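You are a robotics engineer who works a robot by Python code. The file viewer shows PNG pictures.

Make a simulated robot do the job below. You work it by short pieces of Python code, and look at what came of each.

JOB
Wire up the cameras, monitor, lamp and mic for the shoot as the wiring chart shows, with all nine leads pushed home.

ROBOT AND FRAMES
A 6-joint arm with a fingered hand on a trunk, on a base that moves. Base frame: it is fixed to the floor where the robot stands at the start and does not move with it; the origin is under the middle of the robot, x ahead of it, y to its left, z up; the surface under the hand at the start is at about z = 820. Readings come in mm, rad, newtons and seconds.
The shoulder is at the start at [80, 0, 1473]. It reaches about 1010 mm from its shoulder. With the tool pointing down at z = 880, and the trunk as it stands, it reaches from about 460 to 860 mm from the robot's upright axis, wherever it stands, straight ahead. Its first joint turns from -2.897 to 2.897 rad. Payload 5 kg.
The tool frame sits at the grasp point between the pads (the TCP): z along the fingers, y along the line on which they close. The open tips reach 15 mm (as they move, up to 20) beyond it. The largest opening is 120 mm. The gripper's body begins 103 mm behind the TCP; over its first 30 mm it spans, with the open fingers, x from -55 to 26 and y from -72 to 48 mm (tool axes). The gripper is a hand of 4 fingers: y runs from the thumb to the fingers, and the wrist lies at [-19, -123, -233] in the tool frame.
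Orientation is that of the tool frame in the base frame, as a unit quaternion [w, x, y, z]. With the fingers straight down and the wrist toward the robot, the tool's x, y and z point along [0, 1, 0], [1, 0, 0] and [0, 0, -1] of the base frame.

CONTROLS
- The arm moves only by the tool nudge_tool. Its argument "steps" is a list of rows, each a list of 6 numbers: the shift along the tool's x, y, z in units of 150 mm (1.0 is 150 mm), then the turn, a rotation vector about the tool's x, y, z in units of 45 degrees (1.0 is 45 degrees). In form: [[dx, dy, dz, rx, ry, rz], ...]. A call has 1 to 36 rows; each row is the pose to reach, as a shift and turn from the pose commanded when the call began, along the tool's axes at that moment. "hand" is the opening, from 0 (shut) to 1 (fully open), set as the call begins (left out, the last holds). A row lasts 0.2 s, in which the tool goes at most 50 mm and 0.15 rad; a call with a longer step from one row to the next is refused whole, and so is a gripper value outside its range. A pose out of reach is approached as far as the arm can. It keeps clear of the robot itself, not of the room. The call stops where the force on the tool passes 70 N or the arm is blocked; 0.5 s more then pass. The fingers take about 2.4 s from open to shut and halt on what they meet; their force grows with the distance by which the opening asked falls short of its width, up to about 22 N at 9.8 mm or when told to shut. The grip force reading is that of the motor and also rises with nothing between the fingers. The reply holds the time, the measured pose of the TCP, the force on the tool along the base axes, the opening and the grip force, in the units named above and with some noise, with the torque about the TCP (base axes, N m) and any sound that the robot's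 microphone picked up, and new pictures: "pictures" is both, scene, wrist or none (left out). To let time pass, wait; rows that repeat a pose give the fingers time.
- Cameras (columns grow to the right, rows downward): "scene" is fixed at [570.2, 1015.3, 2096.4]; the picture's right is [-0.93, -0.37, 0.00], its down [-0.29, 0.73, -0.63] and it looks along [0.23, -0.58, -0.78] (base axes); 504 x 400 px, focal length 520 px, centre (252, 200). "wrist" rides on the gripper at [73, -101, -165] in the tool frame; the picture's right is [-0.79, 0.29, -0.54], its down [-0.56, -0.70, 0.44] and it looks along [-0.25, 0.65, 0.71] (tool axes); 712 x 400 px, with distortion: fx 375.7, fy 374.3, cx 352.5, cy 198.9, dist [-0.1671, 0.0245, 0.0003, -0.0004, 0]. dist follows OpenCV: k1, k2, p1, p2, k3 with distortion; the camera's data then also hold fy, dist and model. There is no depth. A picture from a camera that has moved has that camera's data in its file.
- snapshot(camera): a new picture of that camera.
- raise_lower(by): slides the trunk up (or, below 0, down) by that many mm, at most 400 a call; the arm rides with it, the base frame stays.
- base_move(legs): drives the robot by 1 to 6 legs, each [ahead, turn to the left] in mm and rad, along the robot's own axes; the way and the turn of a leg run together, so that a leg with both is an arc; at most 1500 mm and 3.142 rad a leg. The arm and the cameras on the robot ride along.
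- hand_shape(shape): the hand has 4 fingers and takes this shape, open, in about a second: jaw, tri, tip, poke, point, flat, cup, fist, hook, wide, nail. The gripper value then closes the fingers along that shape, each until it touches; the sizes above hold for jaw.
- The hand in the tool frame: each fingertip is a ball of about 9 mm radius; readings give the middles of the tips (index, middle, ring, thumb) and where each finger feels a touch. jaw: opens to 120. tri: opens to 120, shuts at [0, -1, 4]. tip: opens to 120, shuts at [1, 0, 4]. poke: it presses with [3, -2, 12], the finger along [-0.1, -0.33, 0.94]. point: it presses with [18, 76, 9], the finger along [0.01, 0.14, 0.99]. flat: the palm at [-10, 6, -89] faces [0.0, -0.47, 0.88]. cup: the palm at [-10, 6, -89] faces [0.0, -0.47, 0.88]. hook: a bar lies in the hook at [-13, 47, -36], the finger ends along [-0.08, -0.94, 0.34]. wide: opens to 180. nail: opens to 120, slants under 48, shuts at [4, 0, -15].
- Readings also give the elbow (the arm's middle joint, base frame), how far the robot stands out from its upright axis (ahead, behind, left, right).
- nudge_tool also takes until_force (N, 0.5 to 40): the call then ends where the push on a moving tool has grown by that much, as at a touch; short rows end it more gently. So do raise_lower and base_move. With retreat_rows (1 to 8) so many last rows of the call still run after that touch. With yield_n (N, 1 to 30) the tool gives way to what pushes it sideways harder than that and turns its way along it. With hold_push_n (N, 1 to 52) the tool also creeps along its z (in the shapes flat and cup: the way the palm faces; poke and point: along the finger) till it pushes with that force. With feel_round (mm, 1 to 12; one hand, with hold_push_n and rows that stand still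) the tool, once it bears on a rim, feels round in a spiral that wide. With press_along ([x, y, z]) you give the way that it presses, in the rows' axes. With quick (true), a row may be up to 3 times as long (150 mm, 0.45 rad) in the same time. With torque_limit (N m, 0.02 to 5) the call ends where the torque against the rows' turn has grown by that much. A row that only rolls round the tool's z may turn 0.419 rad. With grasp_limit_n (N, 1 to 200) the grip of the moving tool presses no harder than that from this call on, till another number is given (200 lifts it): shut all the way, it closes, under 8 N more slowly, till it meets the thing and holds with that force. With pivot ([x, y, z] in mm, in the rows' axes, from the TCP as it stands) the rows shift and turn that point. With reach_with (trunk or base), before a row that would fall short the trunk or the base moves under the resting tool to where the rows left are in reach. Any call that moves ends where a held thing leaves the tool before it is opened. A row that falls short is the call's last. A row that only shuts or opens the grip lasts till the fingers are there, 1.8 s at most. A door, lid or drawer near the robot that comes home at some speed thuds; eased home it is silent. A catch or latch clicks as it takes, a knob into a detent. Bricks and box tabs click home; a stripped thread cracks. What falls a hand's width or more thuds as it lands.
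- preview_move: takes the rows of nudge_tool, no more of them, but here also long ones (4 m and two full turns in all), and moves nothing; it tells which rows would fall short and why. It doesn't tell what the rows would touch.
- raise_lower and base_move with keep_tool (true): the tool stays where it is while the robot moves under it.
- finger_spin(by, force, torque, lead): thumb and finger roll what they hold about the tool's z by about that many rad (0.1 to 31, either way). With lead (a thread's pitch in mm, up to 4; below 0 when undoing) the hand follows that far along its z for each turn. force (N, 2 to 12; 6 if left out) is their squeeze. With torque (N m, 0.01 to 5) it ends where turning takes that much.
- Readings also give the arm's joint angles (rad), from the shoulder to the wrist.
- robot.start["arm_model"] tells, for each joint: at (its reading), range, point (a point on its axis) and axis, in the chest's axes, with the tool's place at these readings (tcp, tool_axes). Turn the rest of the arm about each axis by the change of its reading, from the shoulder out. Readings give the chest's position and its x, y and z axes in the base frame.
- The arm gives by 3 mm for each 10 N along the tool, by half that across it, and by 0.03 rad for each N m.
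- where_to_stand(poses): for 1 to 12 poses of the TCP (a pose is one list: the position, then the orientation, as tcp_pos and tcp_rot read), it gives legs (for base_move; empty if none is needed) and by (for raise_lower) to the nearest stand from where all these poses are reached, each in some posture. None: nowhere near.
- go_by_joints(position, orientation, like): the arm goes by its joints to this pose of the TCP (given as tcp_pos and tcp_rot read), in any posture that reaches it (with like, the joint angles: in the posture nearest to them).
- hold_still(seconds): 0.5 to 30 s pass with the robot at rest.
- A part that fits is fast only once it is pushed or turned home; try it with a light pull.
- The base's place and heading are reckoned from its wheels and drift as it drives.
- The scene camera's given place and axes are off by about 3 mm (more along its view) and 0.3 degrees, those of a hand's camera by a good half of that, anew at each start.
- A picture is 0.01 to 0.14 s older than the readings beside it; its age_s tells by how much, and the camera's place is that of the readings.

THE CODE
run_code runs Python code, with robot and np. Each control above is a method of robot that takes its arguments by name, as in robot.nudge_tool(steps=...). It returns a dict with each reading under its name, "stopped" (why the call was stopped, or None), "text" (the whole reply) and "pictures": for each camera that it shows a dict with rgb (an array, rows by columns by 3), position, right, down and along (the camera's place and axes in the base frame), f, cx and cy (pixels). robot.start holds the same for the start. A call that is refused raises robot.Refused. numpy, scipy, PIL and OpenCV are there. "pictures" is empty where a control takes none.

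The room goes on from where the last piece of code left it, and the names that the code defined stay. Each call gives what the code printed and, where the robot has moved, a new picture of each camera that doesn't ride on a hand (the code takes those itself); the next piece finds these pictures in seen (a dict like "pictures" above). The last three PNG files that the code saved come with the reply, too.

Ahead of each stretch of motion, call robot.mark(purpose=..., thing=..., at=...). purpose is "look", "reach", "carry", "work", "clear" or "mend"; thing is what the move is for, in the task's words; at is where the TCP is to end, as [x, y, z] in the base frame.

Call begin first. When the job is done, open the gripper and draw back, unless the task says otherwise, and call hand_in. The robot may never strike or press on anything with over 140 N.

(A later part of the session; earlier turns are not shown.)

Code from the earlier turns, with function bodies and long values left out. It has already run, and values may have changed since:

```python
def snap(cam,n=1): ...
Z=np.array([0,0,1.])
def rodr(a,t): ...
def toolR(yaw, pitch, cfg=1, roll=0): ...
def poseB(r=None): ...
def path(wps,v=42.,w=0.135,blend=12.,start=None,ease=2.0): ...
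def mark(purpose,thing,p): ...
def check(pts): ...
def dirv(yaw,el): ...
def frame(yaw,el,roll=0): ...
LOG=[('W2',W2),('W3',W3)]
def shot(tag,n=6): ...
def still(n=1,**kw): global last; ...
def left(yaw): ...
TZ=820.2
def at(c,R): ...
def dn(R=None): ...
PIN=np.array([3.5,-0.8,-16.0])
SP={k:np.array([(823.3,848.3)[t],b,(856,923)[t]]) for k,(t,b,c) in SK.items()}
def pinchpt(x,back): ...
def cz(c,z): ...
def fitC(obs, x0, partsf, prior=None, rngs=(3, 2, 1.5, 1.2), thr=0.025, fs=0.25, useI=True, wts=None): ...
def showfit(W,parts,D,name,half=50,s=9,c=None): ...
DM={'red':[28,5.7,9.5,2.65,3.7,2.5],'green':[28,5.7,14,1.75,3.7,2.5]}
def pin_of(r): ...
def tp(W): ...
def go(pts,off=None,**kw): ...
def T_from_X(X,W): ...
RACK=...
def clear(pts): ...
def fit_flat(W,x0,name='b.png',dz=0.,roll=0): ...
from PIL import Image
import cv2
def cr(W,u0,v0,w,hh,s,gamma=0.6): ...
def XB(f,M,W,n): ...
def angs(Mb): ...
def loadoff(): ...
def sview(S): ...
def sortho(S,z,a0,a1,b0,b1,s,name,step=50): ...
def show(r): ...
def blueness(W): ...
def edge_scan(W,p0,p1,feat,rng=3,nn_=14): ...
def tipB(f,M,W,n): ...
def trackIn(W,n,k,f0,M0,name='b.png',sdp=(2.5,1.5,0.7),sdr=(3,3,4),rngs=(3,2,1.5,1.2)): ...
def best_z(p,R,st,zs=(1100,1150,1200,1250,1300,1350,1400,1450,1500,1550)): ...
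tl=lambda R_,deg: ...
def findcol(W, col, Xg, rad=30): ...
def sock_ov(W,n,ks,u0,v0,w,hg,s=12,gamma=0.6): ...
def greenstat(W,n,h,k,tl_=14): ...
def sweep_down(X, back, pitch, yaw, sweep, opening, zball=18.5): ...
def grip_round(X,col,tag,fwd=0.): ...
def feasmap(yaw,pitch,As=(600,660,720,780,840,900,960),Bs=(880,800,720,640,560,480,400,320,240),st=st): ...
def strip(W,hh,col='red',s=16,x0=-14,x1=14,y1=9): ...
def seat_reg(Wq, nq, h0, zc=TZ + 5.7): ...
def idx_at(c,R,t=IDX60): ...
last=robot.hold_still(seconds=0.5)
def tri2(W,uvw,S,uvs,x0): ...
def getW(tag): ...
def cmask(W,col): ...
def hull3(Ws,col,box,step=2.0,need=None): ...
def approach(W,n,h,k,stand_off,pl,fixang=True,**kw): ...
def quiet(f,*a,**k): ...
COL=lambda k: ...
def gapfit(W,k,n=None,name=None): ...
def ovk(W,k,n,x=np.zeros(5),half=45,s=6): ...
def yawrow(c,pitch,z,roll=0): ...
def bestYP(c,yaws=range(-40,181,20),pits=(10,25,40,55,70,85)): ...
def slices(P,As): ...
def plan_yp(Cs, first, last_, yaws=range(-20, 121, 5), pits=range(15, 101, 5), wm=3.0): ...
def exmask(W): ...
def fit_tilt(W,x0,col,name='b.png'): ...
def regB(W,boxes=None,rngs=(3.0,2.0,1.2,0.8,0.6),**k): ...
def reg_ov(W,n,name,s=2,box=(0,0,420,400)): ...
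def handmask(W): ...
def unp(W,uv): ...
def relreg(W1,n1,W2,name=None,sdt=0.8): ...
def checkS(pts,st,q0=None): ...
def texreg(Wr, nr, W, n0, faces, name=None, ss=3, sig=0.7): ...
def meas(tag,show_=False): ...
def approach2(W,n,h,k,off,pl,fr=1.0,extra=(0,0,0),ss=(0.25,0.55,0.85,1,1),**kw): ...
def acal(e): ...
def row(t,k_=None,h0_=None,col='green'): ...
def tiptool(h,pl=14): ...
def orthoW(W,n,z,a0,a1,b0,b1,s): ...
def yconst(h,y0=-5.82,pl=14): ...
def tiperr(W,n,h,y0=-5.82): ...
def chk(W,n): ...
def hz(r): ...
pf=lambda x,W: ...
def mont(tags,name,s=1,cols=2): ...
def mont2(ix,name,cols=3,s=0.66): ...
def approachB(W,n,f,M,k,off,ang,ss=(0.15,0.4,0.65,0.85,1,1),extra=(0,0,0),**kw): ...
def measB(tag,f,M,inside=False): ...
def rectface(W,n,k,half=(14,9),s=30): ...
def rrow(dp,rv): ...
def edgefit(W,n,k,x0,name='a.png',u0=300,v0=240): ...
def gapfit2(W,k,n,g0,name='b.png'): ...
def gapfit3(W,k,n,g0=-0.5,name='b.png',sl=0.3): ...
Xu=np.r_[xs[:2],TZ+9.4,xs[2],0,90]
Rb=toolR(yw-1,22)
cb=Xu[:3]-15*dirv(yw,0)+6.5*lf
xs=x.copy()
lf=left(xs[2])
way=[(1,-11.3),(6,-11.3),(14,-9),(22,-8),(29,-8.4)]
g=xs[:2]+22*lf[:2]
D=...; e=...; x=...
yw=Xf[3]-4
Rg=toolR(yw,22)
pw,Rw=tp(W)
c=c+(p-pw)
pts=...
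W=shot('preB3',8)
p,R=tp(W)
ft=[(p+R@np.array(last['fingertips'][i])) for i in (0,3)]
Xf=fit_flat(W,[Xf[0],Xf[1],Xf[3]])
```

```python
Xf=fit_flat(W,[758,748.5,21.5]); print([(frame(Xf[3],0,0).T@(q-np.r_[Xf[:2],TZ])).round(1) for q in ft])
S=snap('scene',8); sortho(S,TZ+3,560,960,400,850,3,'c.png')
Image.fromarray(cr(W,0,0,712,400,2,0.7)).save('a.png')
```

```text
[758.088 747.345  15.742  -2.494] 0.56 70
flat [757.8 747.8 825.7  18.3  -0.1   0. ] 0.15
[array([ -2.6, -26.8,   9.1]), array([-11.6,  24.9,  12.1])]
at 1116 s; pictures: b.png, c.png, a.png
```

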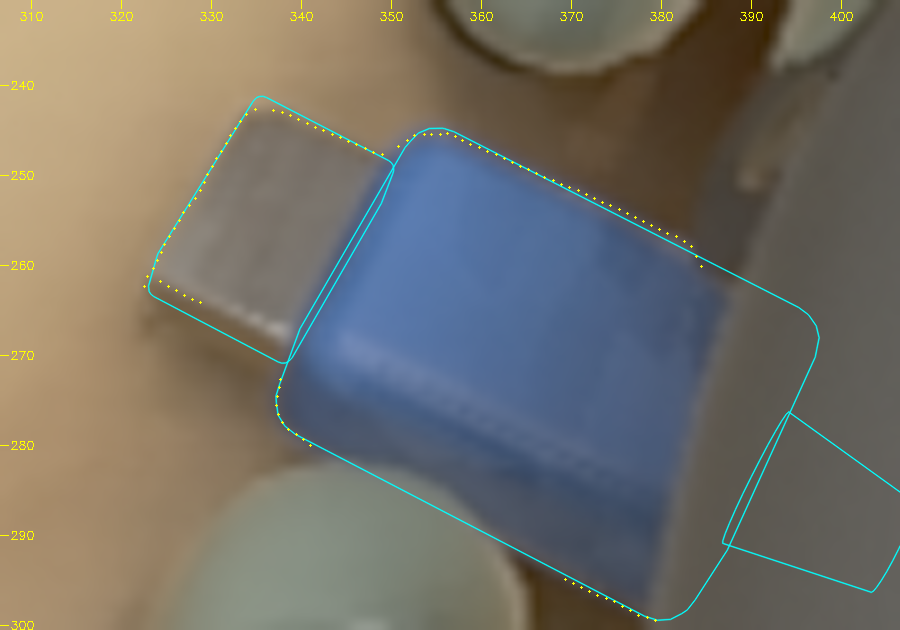

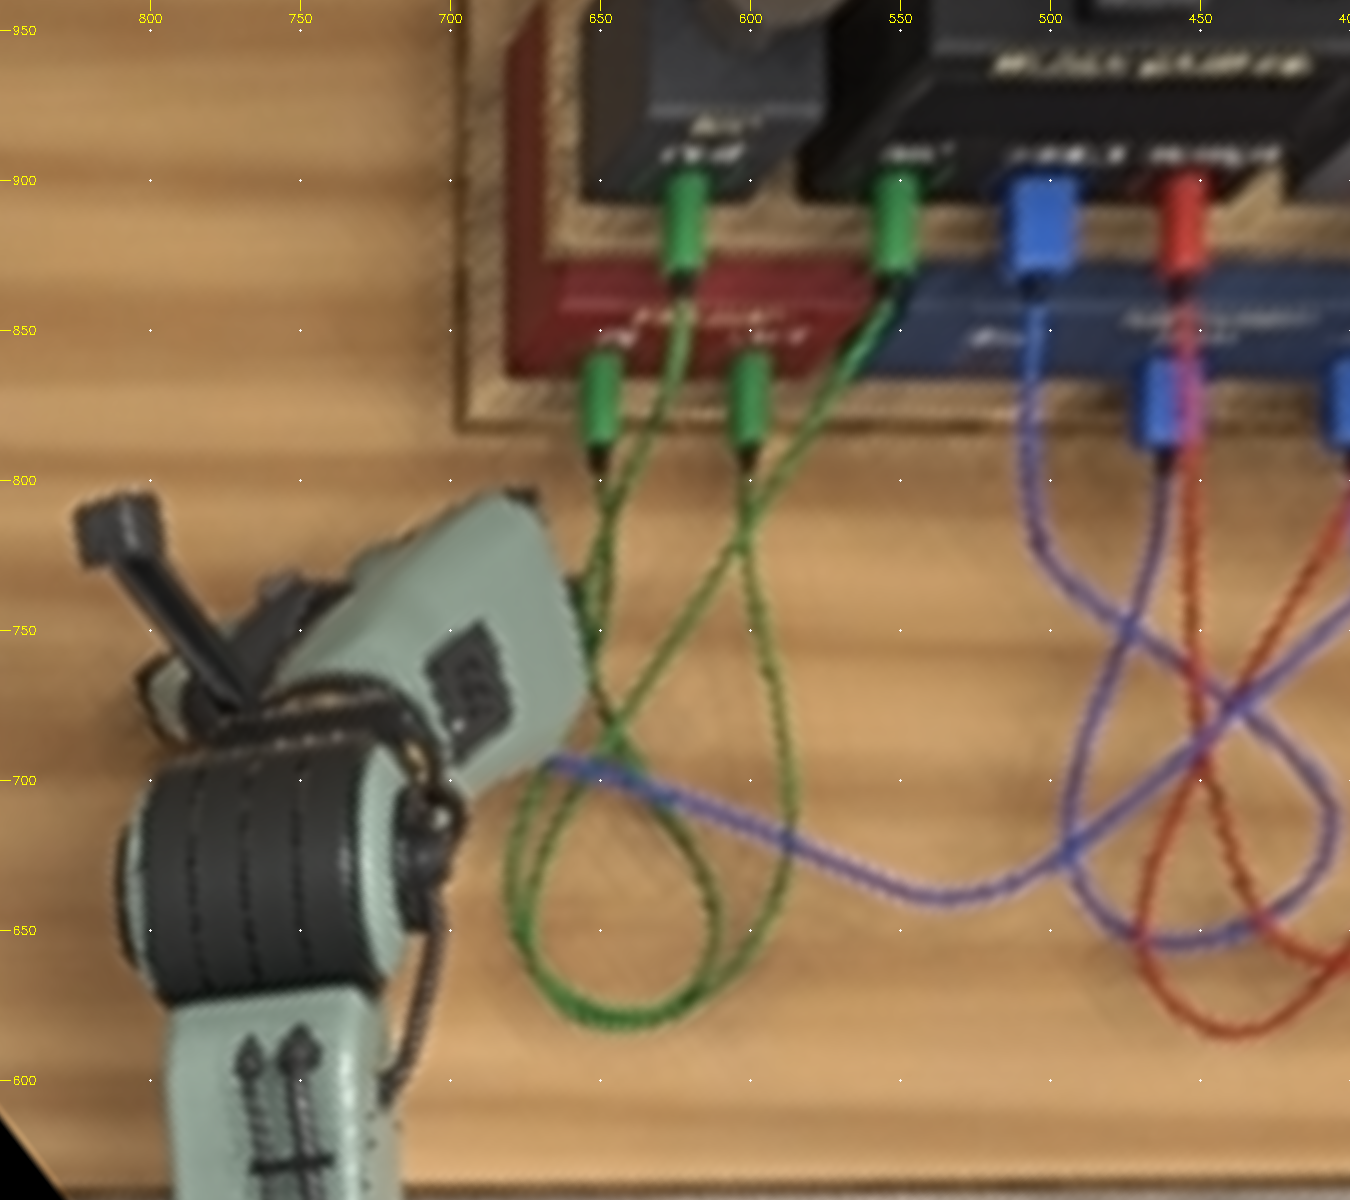

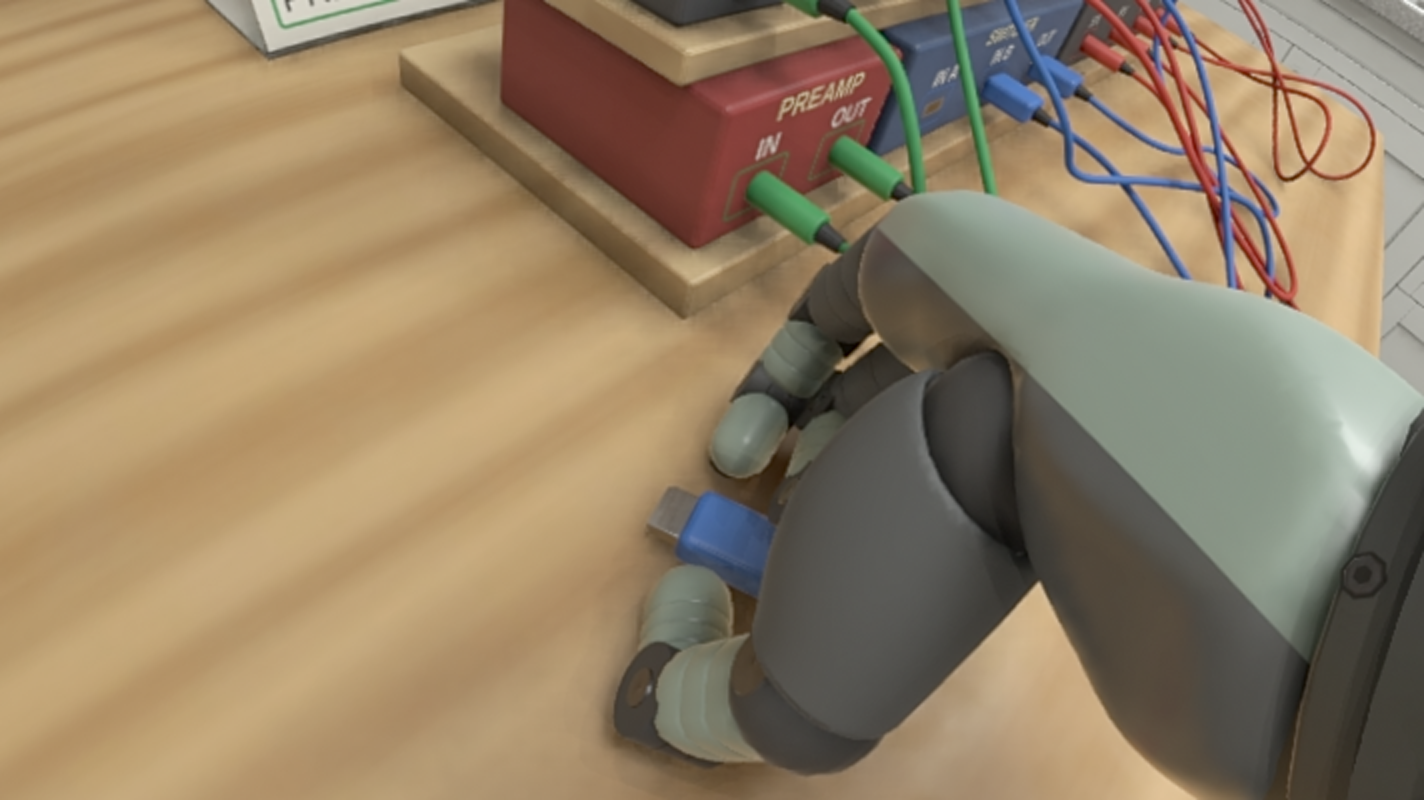

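```python
import inspect
W=shot('c0',6)
Image.fromarray(cv2.resize(W['rgb'],None,fx=2,fy=2,interpolation=cv2.INTER_CUBIC)).save('a.png')
print(Xf, poseB()[0], last['fingertips'], last['opening'] if 'opening' in last else list(last.keys()))
```

```text
[757.836 747.813 825.73   18.271  -0.103   0.021] [754.235 745.394 815.   ] [[3.4, 25.6, -14.0], [-11.8, -4.0, -56.6], [-33.2, -8.1, -65.4], [3.1, -26.8, -17.4]] ['stopped', 'text', 'clock', 'tcp_pos', 'tcp_rot', 'contact_force', 'ft_torque', 'width', 'finger_force', 'shape', 'fingertips', 'touch', 'joint angles', 'elbow', "joints allow a turn about the tool's z of", 'trunk travel left (down, up)', 'robot x, y, heading', 'stands out', 'chest position', 'chest axes', 'stopped in row 9', 'pictures']
at 1116 s; pictures: a.png
```

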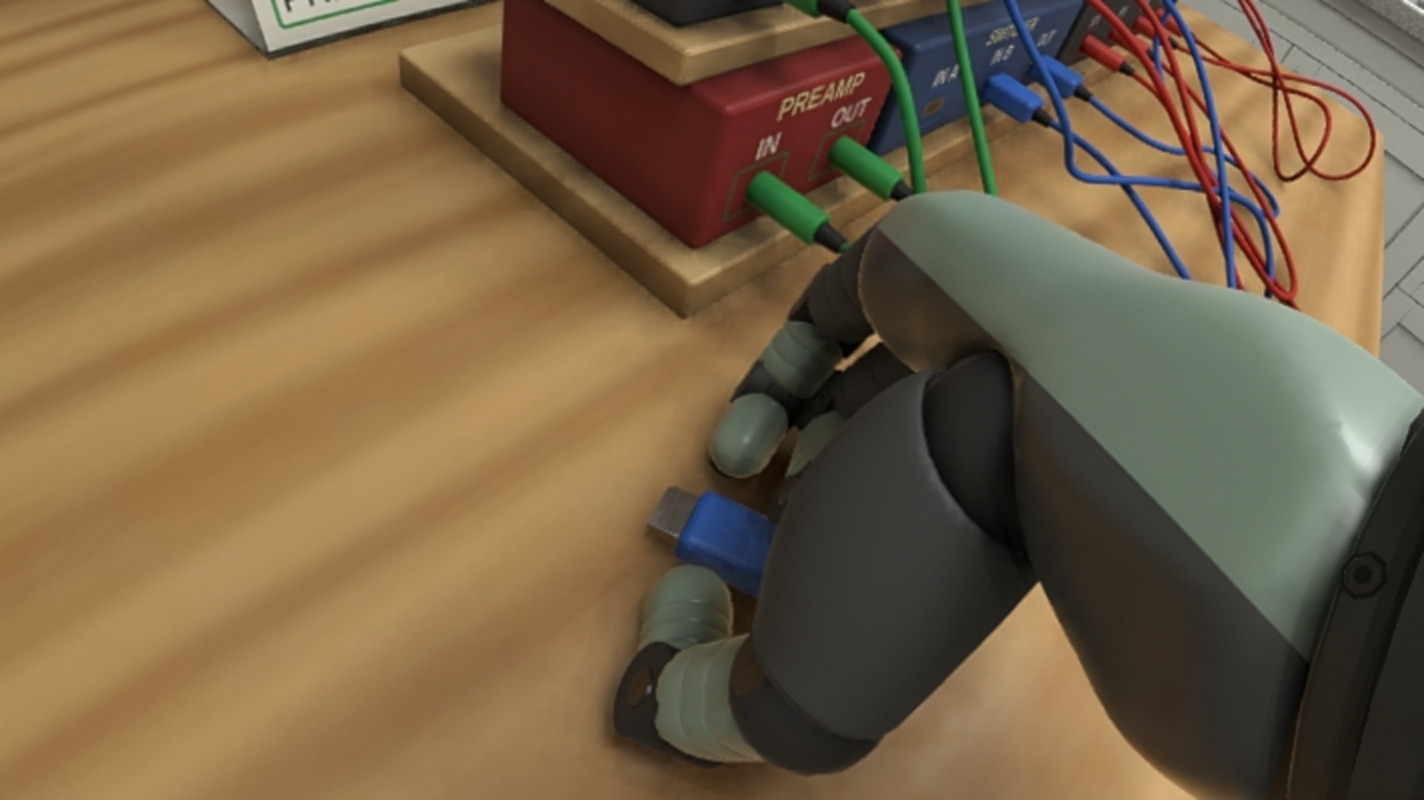

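```python
S=snap('scene',8)
im=sortho(S,TZ+5,560,900,420,860,2.4,'a.png')
Image.fromarray(cr(W,290,170,180,160,6,0.55)).save('b.png')
print(DM['blue'],PIN,last['text'])
for t,w in LOG[-6:]: print(t, poseB(w['r'])[0].round(1))
```

```text
[27.3, 18.8, 11.2, 2.2, 9.5, 13.6, 4.7] [  3.5  -0.8 -16. ] clock: 1116.3
tcp_pos: [947.2, 506.3, 815.0]
tcp_rot: [-0.016, 0.978, 0.087, 0.191]
contact_force: [0.1, -0.5, 1.2]
ft_torque: [0.03, 0.01, -0.01]
width: 33.4
finger_force: 0.1
shape: nail
fingertips: [[3.4, 25.6, -14.0], [-11.8, -4.0, -56.6], [-33.2, -8.1, -65.4], [3.1, -26.8, -17.4]]
touch: [-, -, -, [-3.1, -29.3, -8.0]]
joint angles: [-0.115, -0.175, 0.0, 1.995, -0.515, -1.285, 1.379]
elbow: [485.3, 661.9, 977.6]
joints allow a turn about the tool's z of: [1.047, -0.698]
trunk travel left (down, up): [-664.0, 176.0]
robot x, y, heading: [442.8, 673.9, -0.27]
stands out: [562.0, 296.0, 338.0, 338.0]
chest position: [441.7, 678.6, 1384.2]
chest axes: [[0.9643, -0.265, 0.0002], [0.265, 0.9643, 0.0], [-0.0002, 0.0, 1.0]]
stopped in row 9: the force on the tool changed by as much as was asked; the commanded pose now lies on the row's line, as far along as the tool got
relGV [784.3 342.1 934.8]
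hovB3 [765.2 737.1 970.1]
hovB4 [779.  736.3 835.9]
topB6 [760.2 759.2 826.8]
preB3 [754.2 745.4 815. ]
c0 [754.2 745.4 815. ]
at 1116 s; pictures: a.png, b.png
```

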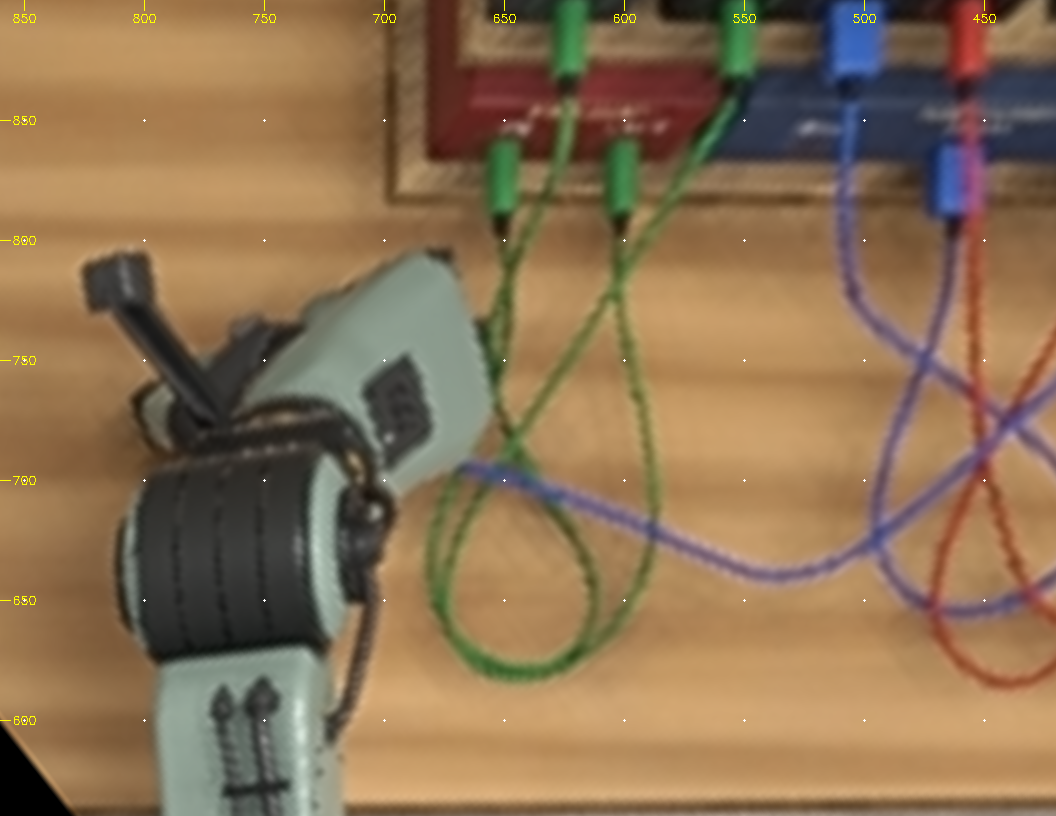

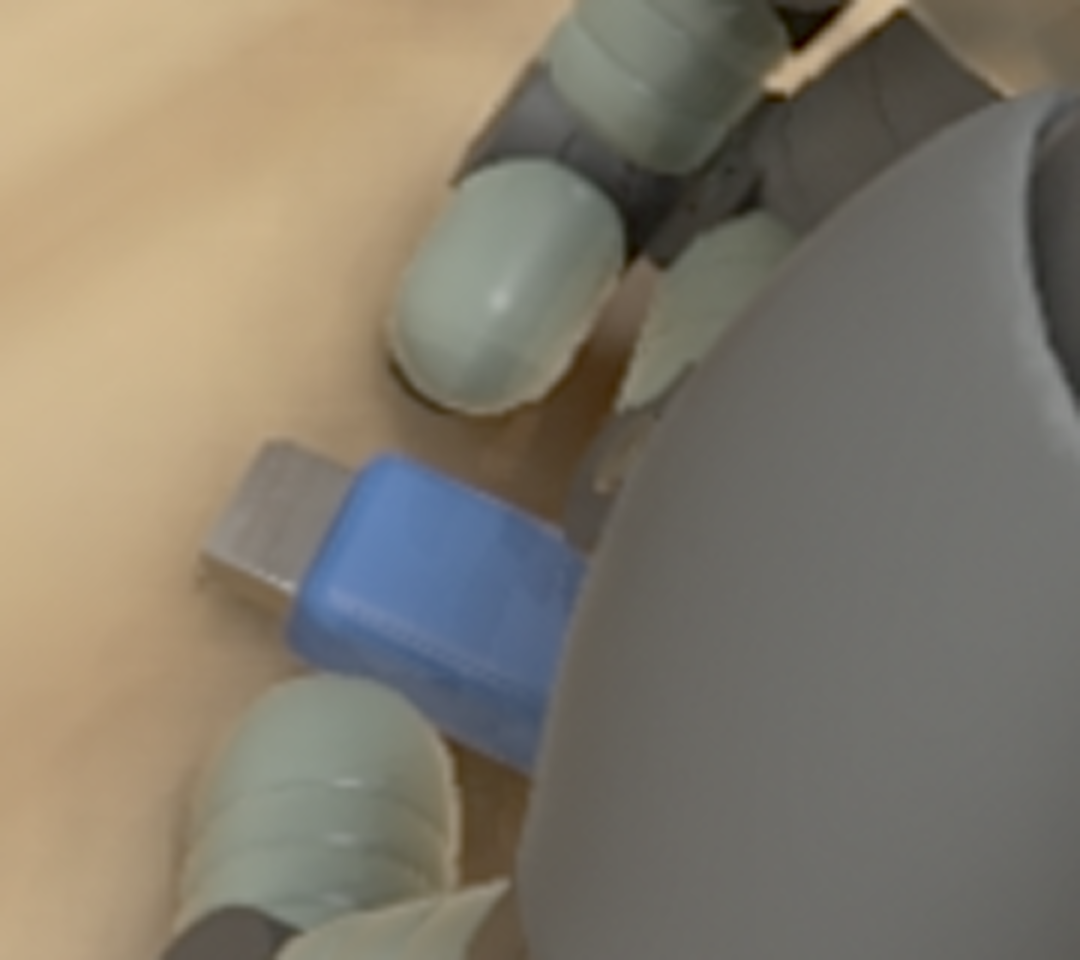

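```python
def hp(R):
    z=R[:,2]; x=R[:,0]; yaw=np.degrees(np.arctan2(-R[0,1],R[1,1])) ; yaw=np.degrees(np.arctan2(R[0,1],-R[1,1]))
    d=dirv(yaw,0); return round(yaw,1),round(np.degrees(np.arctan2(z@d,-z[2])),1),round(np.degrees(np.arcsin(R[2,1])),1)
print(SP)
for i,(t,w) in enumerate(LOG):
    r=w['r']; p,R=poseB(r)
    if (p[2]<822 and r['shape']=='nail') or (790<p[0]<830 and 380<p[1]<500 and p[2]<870):
        print(i,t,p.round(0),hp(R),r['shape'],r['width'],[j for j,x in enumerate(r['touch']) if x is not None and x!='-'] if isinstance(r['touch'],list) else r['touch'])
```

```text
{'PRE_IN': array([824.066, 657.767, 856.67 ]), 'PRE_OUT': array([823.935, 609.743, 856.676]), 'IN_A': array([823.709, 533.682, 856.703]), 'IN_B': array([823.671, 473.587, 856.705]), 'SW_OUT': array([823.617, 413.578, 856.7  ]), '5V': array([823.786, 324.388, 856.675]), '9V': array([823.693, 260.275, 856.692]), '12V': array([823.638, 196.087, 856.709]), '15V': array([823.577, 131.772, 856.7  ]), 'MIC_OUT': array([848.907, 656.47 , 923.751]), 'BC_MIC': array([848.962, 592.551, 923.743]), 'BC_VID': array([848.835, 548.498, 923.753]), 'BC_PWR': array([848.953, 504.742, 923.775]), 'GC_PWR': array([848.804, 435.503, 923.779]), 'GC_VID': array([848.712, 385.441, 923.755]), 'MON_VID': array([848.842, 303.265, 923.731]), 'MON_PWR': array([848.78 , 233.06 , 923.762]), 'LAMP': array([848.668, 135.81 , 923.763])}
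22 W24 [664. 318. 821.] (np.float64(106.9), np.float64(22.5), np.float64(12.2)) nail 32.2 [3]
23 W25 [664. 318. 821.] (np.float64(106.7), np.float64(22.7), np.float64(12.4)) nail 15.1 [0, 3]
24 W26 [663. 318. 820.] (np.float64(107.1), np.float64(22.0), np.float64(7.9)) nail 14.7 [0, 3]
25 W27 [660. 316. 818.] (np.float64(107.2), np.float64(21.9), np.float64(-1.6)) nail 15.1 [0, 3]
26 W28 [663. 316. 815.] (np.float64(107.3), np.float64(21.4), np.float64(-0.8)) nail 9.5 [0, 1, 3]
33 W34 [701. 352. 819.] (np.float64(86.7), np.float64(18.4), np.float64(-0.1)) nail 6.7 [0, 3]
34 W35 [626. 338. 820.] (np.float64(92.2), np.float64(17.9), np.float64(-0.1)) nail 6.0 [0, 3]
Traceback (most recent call last):
  File "code580", line 8, in <module>
    print(i,t,p.round(0),hp(R),r['shape'],r['width'],[j for j,x in enumerate(r['touch']) if x is not None and x!='-'] if isinstance(r['touch'],list) else r['touch'])
                                                                                                                                    ~^^^^^^^^^
KeyError: 'touch'
at 1116 s; pictures: none, as the robot has not moved
```

```python
for i,(t,w) in enumerate(LOG):
    r=w['r']; p,R=poseB(r)
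    if (p[2]<822 and r.get('shape')=='nail' and i>35) or (790<p[0]<830 and 380<p[1]<500 and p[2]<870):
        print(i,t,p.round(0),np.array(hp(R)),r.get('shape'),r['width'],[j for j,x in enumerate(r.get('touch',[])) if x is not None and x!='-'])
print(RACK)
```

```text
58 W58 [646. 223. 814.] [-87.6  16.   -0.1] nail 24.9 []
59 W59 [646. 224. 815.] [-87.6  16.   -0.1] nail 4.8 [0, 3]
92 W90 [692.   6. 818.] [-57.3  17.9  -0.1] nail 33.3 []
93 W91 [696.  12. 813.] [-66.5  18.2   0.2] nail 15.1 [0, 3]
101 W99 [793. 413. 846.] [-2.3 34.1  0.2] nail 11.8 [0, 3]
102 W99b [793. 413. 846.] [-2.3 34.1  0.2] nail 11.8 [0, 3]
103 W100 [797. 413. 845.] [-7.6 28.6  0.8] nail 11.0 [0, 3]
104 W101 [800. 414. 844.] [-7.6 28.6  0.7] nail 11.7 [0, 3]
108 W104 [596. 621. 821.] [72.9 23.9  0.2] nail 22.3 []
109 W105 [605. 620. 813.] [76.5 24.3 -0.2] nail 5.3 [0, 3]
118 W114 [584. 319. 813.] [75.1 15.9  1.6] nail 6.7 [0, 3]
134 W129 [776.  51. 819.] [14.7 21.6 -0.1] nail 22.9 []
135 W130 [777.  58. 814.] [38.8 24.2  0.2] nail 4.8 [0, 3]
136 W131 [776.  59. 815.] [38.7 24.2  0.2] nail 3.9 [0, 3]
162 W157 [714. 491. 814.] [41.1 21.8 -2.7] nail 12.6 [0, 3]
168 W163 [795. 475. 848.] [-8.1 21.   0.2] nail 10.5 [0, 3]
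191 W186 [1069.  829.  816.] [ 4.3 24.2  0.1] nail 23.2 []
192 W187 [1069.  829.  816.] [ 4.3 24.2  0.1] nail 3.2 [0, 3]
198 W193 [983. 766. 815.] [-4.2 24.2 -0. ] nail 4.0 [0, 3]
203 W198 [951. 800. 815.] [ 2.9 24.2 -0. ] nail 20.4 [3]
204 W199 [954. 800. 815.] [ 2.9 24.2 -0. ] nail 4.6 [0, 3]
214 W209 [867. 795. 814.] [38.6 24.2  0.1] nail 4.3 [0, 3]
222 W217 [725. 427. 817.] [-5.2 24.1 -0.4] nail 15.7 []
223 W218 [726. 426. 813.] [-5.2 24.3 -0.4] nail 6.5 [0, 3]
250 g5V [629. 469. 814.] [-54.6  23.8  -0.2] nail 4.9 [0, 3]
259 gR2 [631. 725. 814.] [-153.9   22.    -0.1] nail 4.5 [0, 3]
266 reseat1 [765. 255. 817.] [-3.9 15.  -0.3] nail 1.9 [0, 3]
267 reseat2 [770. 256. 815.] [-4.1 25.   0.1] nail 15.7 [3]
268 gR2b [770. 256. 815.] [-15.2  25.2  -0. ] nail 4.0 [0, 3]
278 gR2t [677. 537. 815.] [68.1 23.8  0. ] nail 4.2 [0, 3]
286 hovG2c [712. 737. 817.] [-94.6  23.9   0.1] nail 20.8 []
287 gG2 [713. 737. 815.] [-94.7  23.8  -0. ] nail 4.3 [0, 3]
291 reseatG [773. 586. 816.] [-5.  25.5  0. ] nail 13.8 [3]
292 gG2b [773. 585. 815.] [-16.1  24.8  -0.2] nail 5.2 [0, 3]
309 gG2t [785. 791. 813.] [49.7 24.  -0.1] nail 5.0 [0, 3]
324 dragL0 [1011.  767.  815.] [-0.2 23.9  0. ] nail 26.5 []
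325 dragL1 [759. 840. 815.] [ 9.9 24.3 -0.1] nail 26.8 [3]
327 topB1 [967. 767. 821.] [-13.5  21.9   0.4] nail 38.0 []
359 preB3 [754. 745. 815.] [26.4 22.1  0.1] nail 33.4 [3]
360 c0 [754. 745. 815.] [26.4 22.1  0.1] nail 33.4 [3]
[(811, 1000, 84, 692, 820, 835), (823, 1000, 92, 685, 835, 893), (836, 1000, 90, 688, 887, 905), (848, 885, 193, 343, 905, 1041), (848, 885, 93, 179, 905, 1031), (848, 1000, 360, 625, 905, 1002), (848, 920, 630, 690, 905, 1022)]
at 1116 s; pictures: none, as the robot has not moved
```

```python
p,R=poseB()
mark('reach','blue lead, last plug',p)
still(2,hand=0,grasp_limit_n=5,hold_push_n=2,press_along=dn())
W=shot('g0B1t',6)
X=fit_flat(W,[Xf[0],Xf[1],24]); f,M=T_from_X(X,W); print('pinch in plug',(M.T@(pin_of(last)-f)).round(1))
Image.fromarray(cr(W,290,170,180,160,6,0.55)).save('a.png')
```

```text
t 1118.3 p [755.2 745.7 814. ] F [-1.3  0.6  2.2] w 14.6 gf 4.7 stop 
   | mean F [-0.5  0.6  2.6]
   | touch: [[5.3, 7.4, -15.7], -, -, [2.0, -11.8, -14.7]]
[760.669 745.198  11.454  -0.109] 0.67 38
flat [758.8 747.4 825.7  18.3   0.    0.1] 0.17
pinch in plug [-6.2  0.1  4.9]
at 1118 s; pictures: scene, b.png, a.png
```

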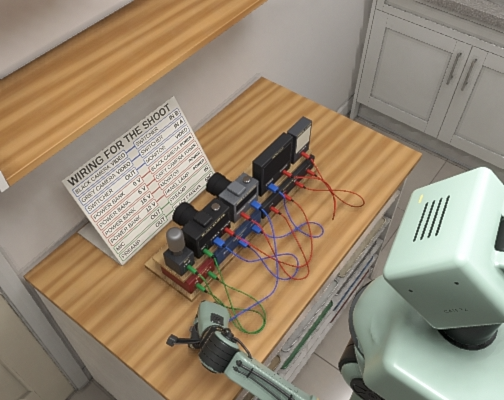

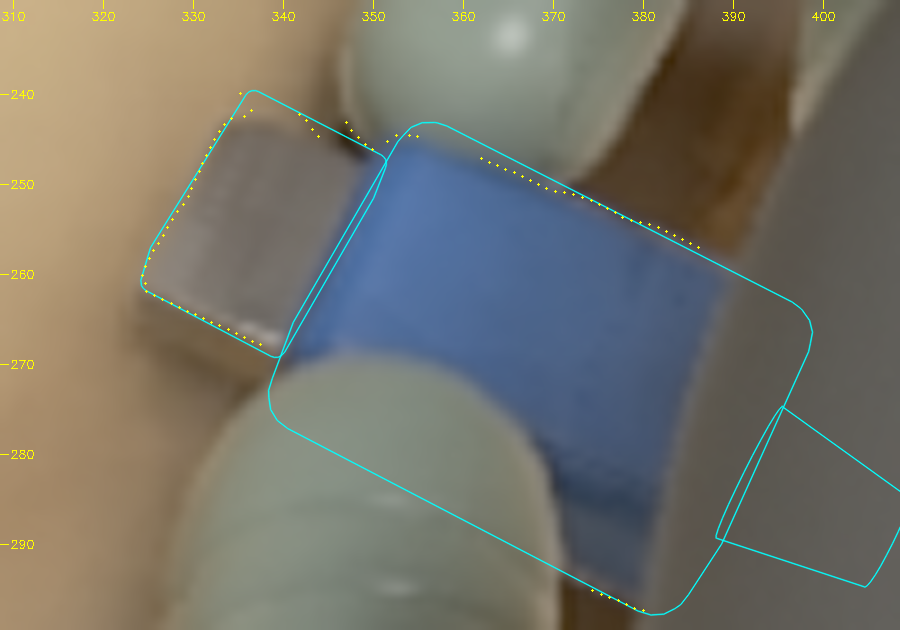

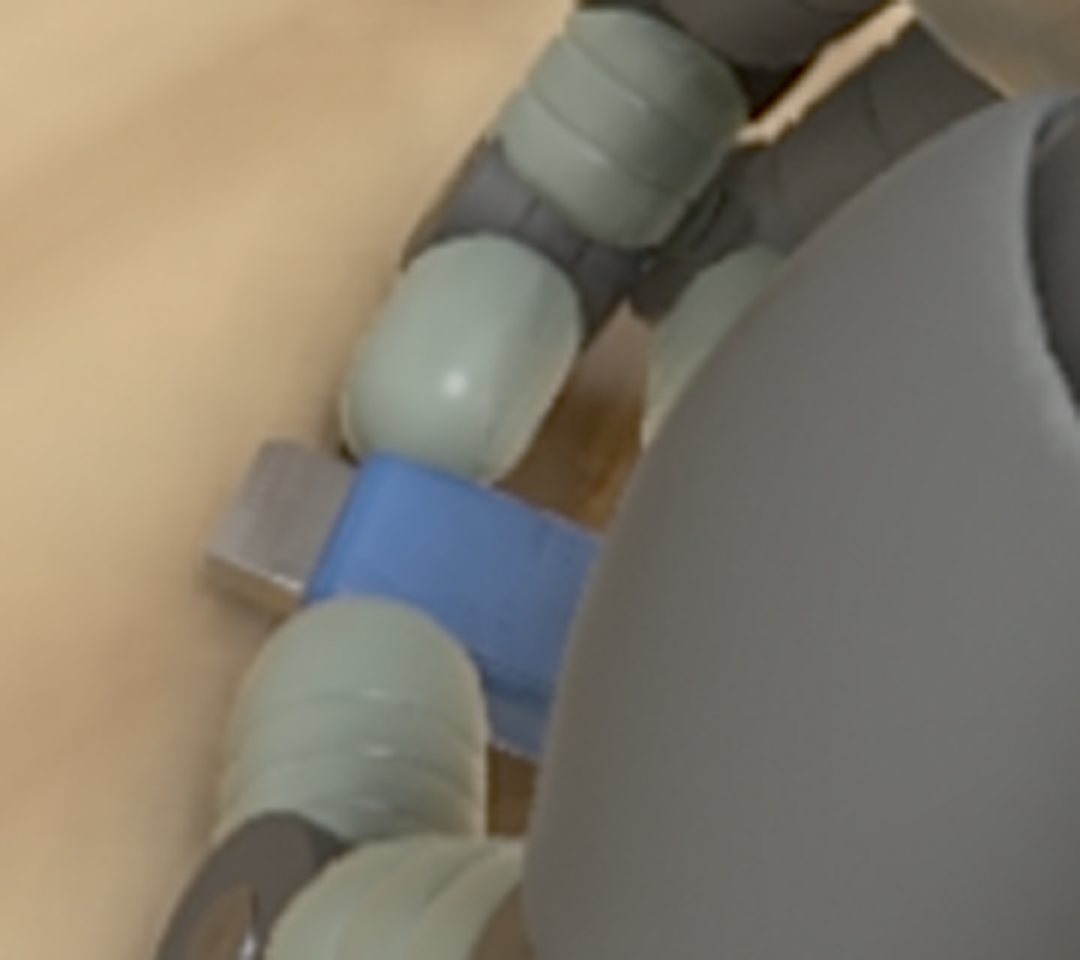

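```python
p,R=poseB(); N=np.array(X[:3])-36*dirv(X[3],0)
def rz(d): return rodr(Z,np.radians(d))
pts=[]
for d,dz in [(2,1.5),(7,2.2),(14,2.4),(21,2.4),(27,2.4),(31,1.8),(32,1.0)]:
    pts.append((N+rz(d)@(p-N)+[0,0,dz],rz(d)@R))
mark('carry','blue lead, last plug: swing in line with its cord',pts[-1][0])
check(pts); clear(pts)
go(pts)
W=shot('g1B1t',6)
X1=XB(f,M,W,np.zeros(3)) if False else None
pw,Rw=tp(W); fb=pw+Rw@f; print(fb.round(1),angs(Rw@M).round(1))
X=fit_flat(W,[fb[0],fb[1],angs(Rw@M)[0]]); f,M=T_from_X(X,W); print('pinch in plug',(M.T@(pin_of(last)-f)).round(1))
S=snap('scene',8); im=sortho(S,TZ+5,560,900,420,860,2.4,'a.png')
```

```text
n 7 qmin [-0.1  -0.23  2.   -0.49 -1.26  0.56] qmax [ 0.14 -0.18  2.04  0.02 -1.07  1.33] nan 0 maxstep 0.19
clearance cam, wrist, body [197. 219.  63.] at rows [0 6 3]
t 1120.1 p [746.  761.  814.7] F [ 0.2 -0.1  0.3] w 14.7 gf 5.2 stop 
   | touch: [[4.9, 7.3, -14.8], -, -, [2.4, -11.1, -16.7]]
[748.2 764.5 826.4] [50.5 -0.4  0.1]
[748.828 764.552  52.691  -0.207] 0.43 36
flat [747.1 765.2 825.7  55.8  -0.1  -0.2] 0.22
pinch in plug [-6.1 -0.6  5.6]
at 1120 s; pictures: scene, b.png, a.png
```

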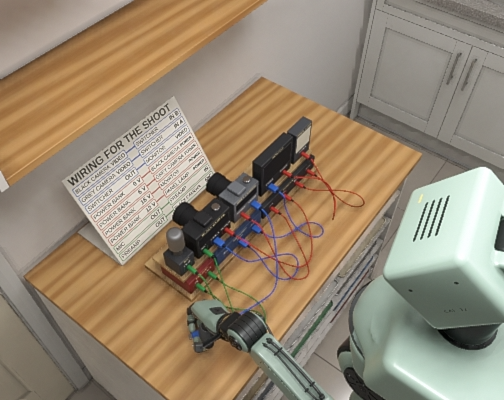

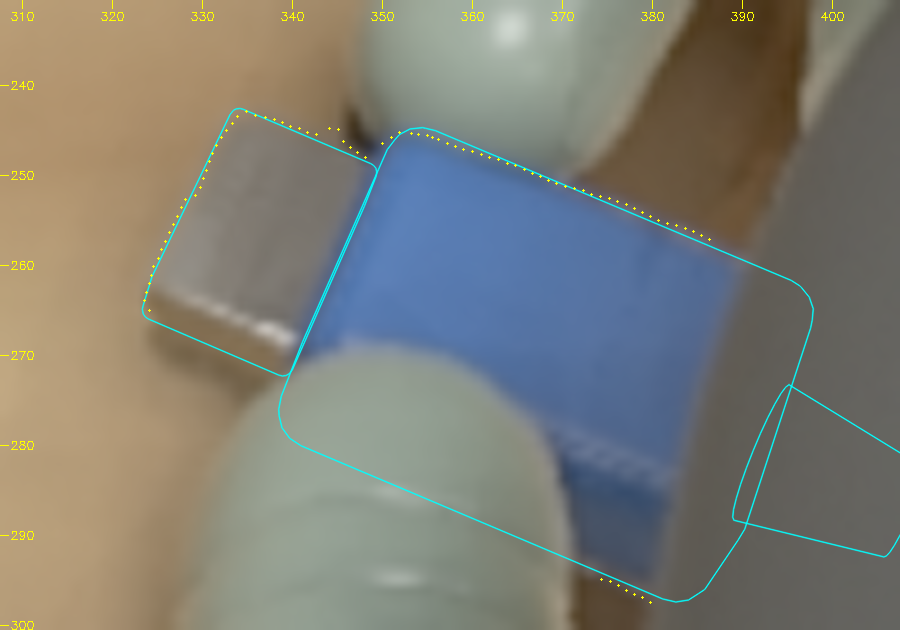

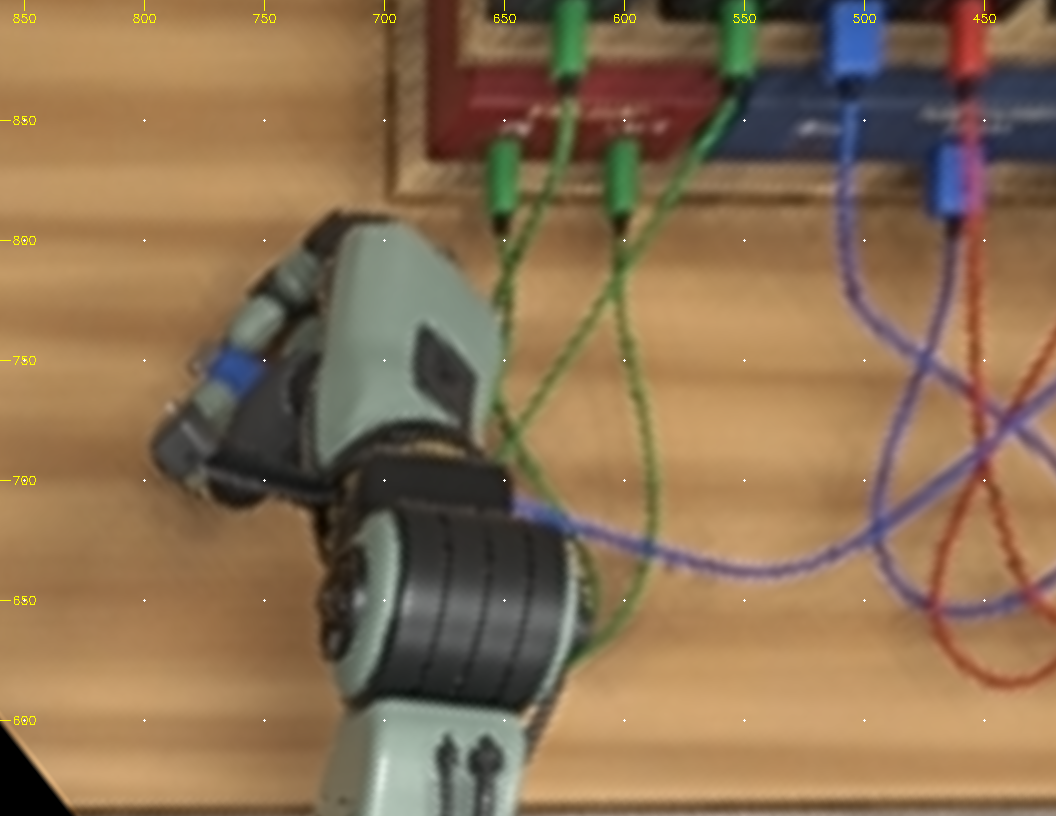

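```python
p,R=poseB(); pw,Rw=tp(W)
c=pinchpt(X,21)+(p-pw); Rg=toolR(X[3]-4,23)
z0=(p+R@PIN)[2]; print(z0-TZ)
c=cz(c,z0+0.5)
pts=[(p,R)]*2+path([at(c,Rg)],v=5,w=0.05,blend=5)
mark('reach','blue lead, last plug',pts[-1][0])
go(pts,hand=22/120)
W=shot('g2B1t',6)
X2=fit_flat(W,[X[0],X[1],X[3]]); f,M=T_from_X(X2,W); print('pinch in plug',(M.T@(pin_of(last)-f)).round(1))
Image.fromarray(cr(W,270,170,200,160,5,0.55)).save('a.png')
```

```text
10.658267785788667
t 1122.4 p [738.8 748.6 815.7] F [-0.  -1.3  0.9] w 22.0 gf 0.0 stop 
[743.134 754.275  48.353  -0.144] 0.24 52
flat [741.6 753.8 825.7  50.   -0.   10.7] 0.19
pinch in plug [-9.  -0.6  6. ]
at 1122 s; pictures: scene, b.png, a.png
```

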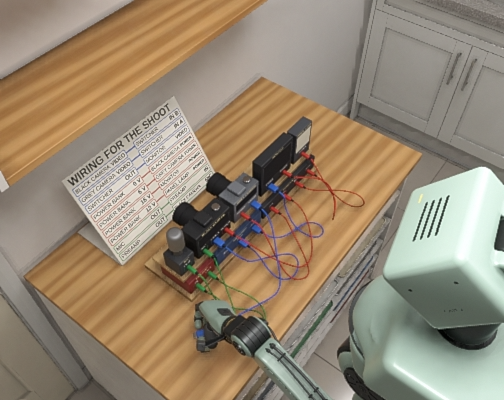

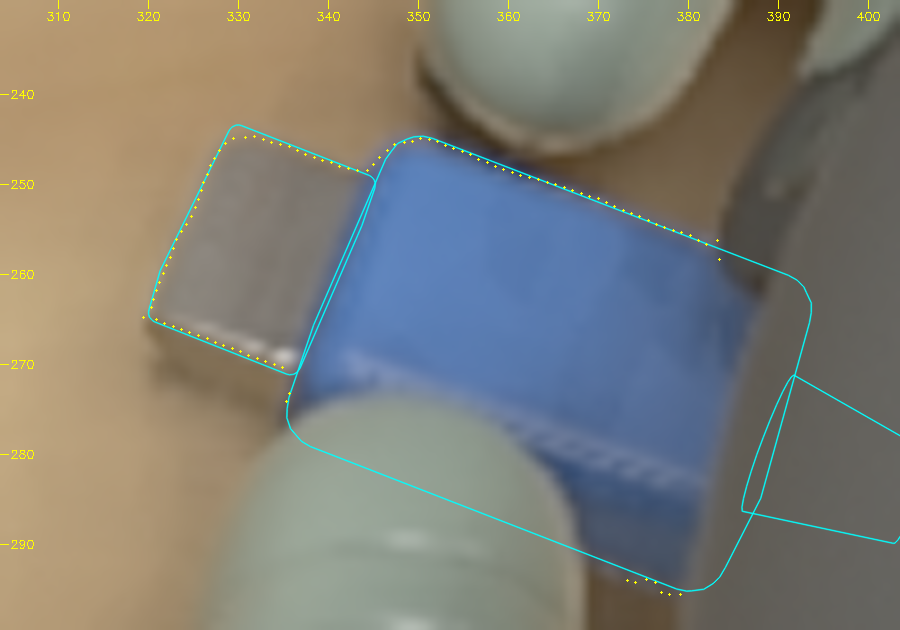

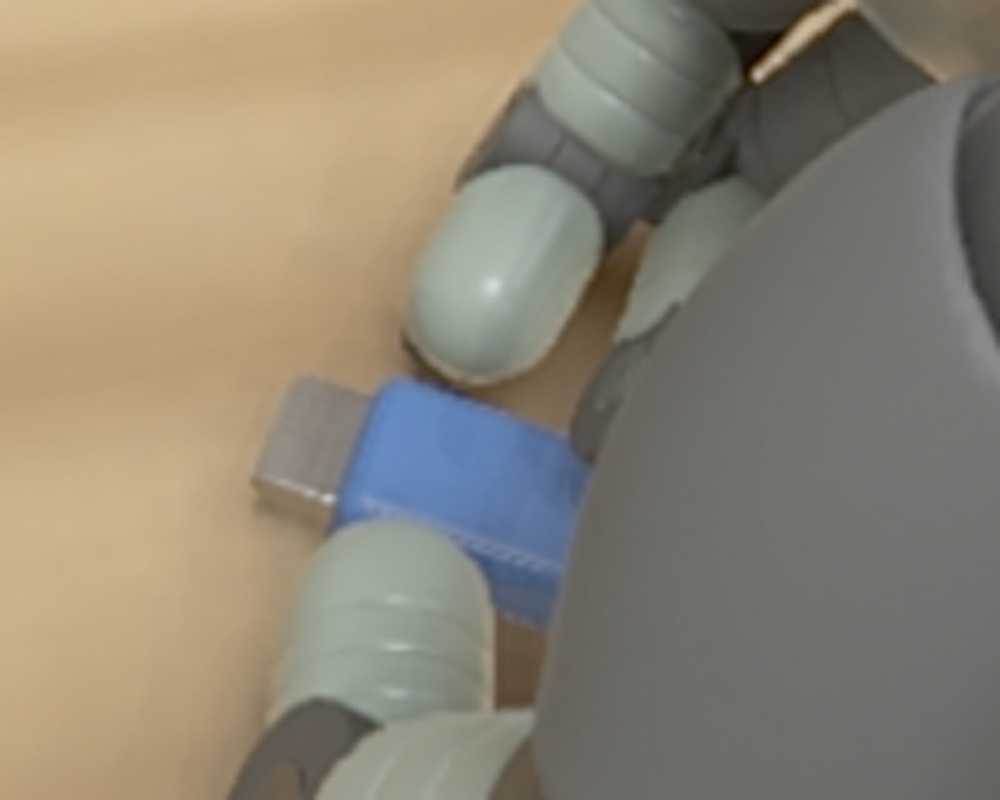

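```python
L={t:w for t,w in LOG}
ims=[cv2.resize(cr(L[t],150,0,562,400,1,0.7),None,fx=1.4,fy=1.4,interpolation=cv2.INTER_CUBIC) for t in('hovB3','hovB4','topB6','g2B1t')]
Image.fromarray(np.vstack([np.hstack(ims[:2]),np.hstack(ims[2:])])).save('a.png')
S=snap('scene',16)
Image.fromarray(cr(S,170,220,160,150,7,0.8)).save('b.png')
print(last['text'])
```

```text
clock: 1122.4
tcp_pos: [933.3, 513.7, 815.7]
tcp_rot: [-0.061, 0.933, 0.298, 0.192]
contact_force: [-0.4, -1.2, 0.9]
ft_torque: [-0.03, 0.01, 0.02]
width: 22.0
finger_force: 0.0
shape: nail
fingertips: [[4.0, 20.0, -15.5], [-10.3, -3.8, -56.5], [-32.7, -7.9, -65.2], [2.5, -20.6, -16.1]]
joint angles: [0.126, -0.258, 0.0, 2.063, -0.059, -1.058, 0.705]
elbow: [458.1, 679.1, 981.4]
joints allow a turn about the tool's z of: [1.396, -2.443]
trunk travel left (down, up): [-664.0, 176.0]
robot x, y, heading: [442.8, 673.9, -0.27]
stands out: [569.0, 296.0, 338.0, 338.0]
chest position: [441.9, 678.5, 1384.2]
chest axes: [[0.9643, -0.265, 0.0], [0.265, 0.9643, 0.0], [0.0, 0.0, 1.0]]
at 1122 s; pictures: a.png, b.png
```

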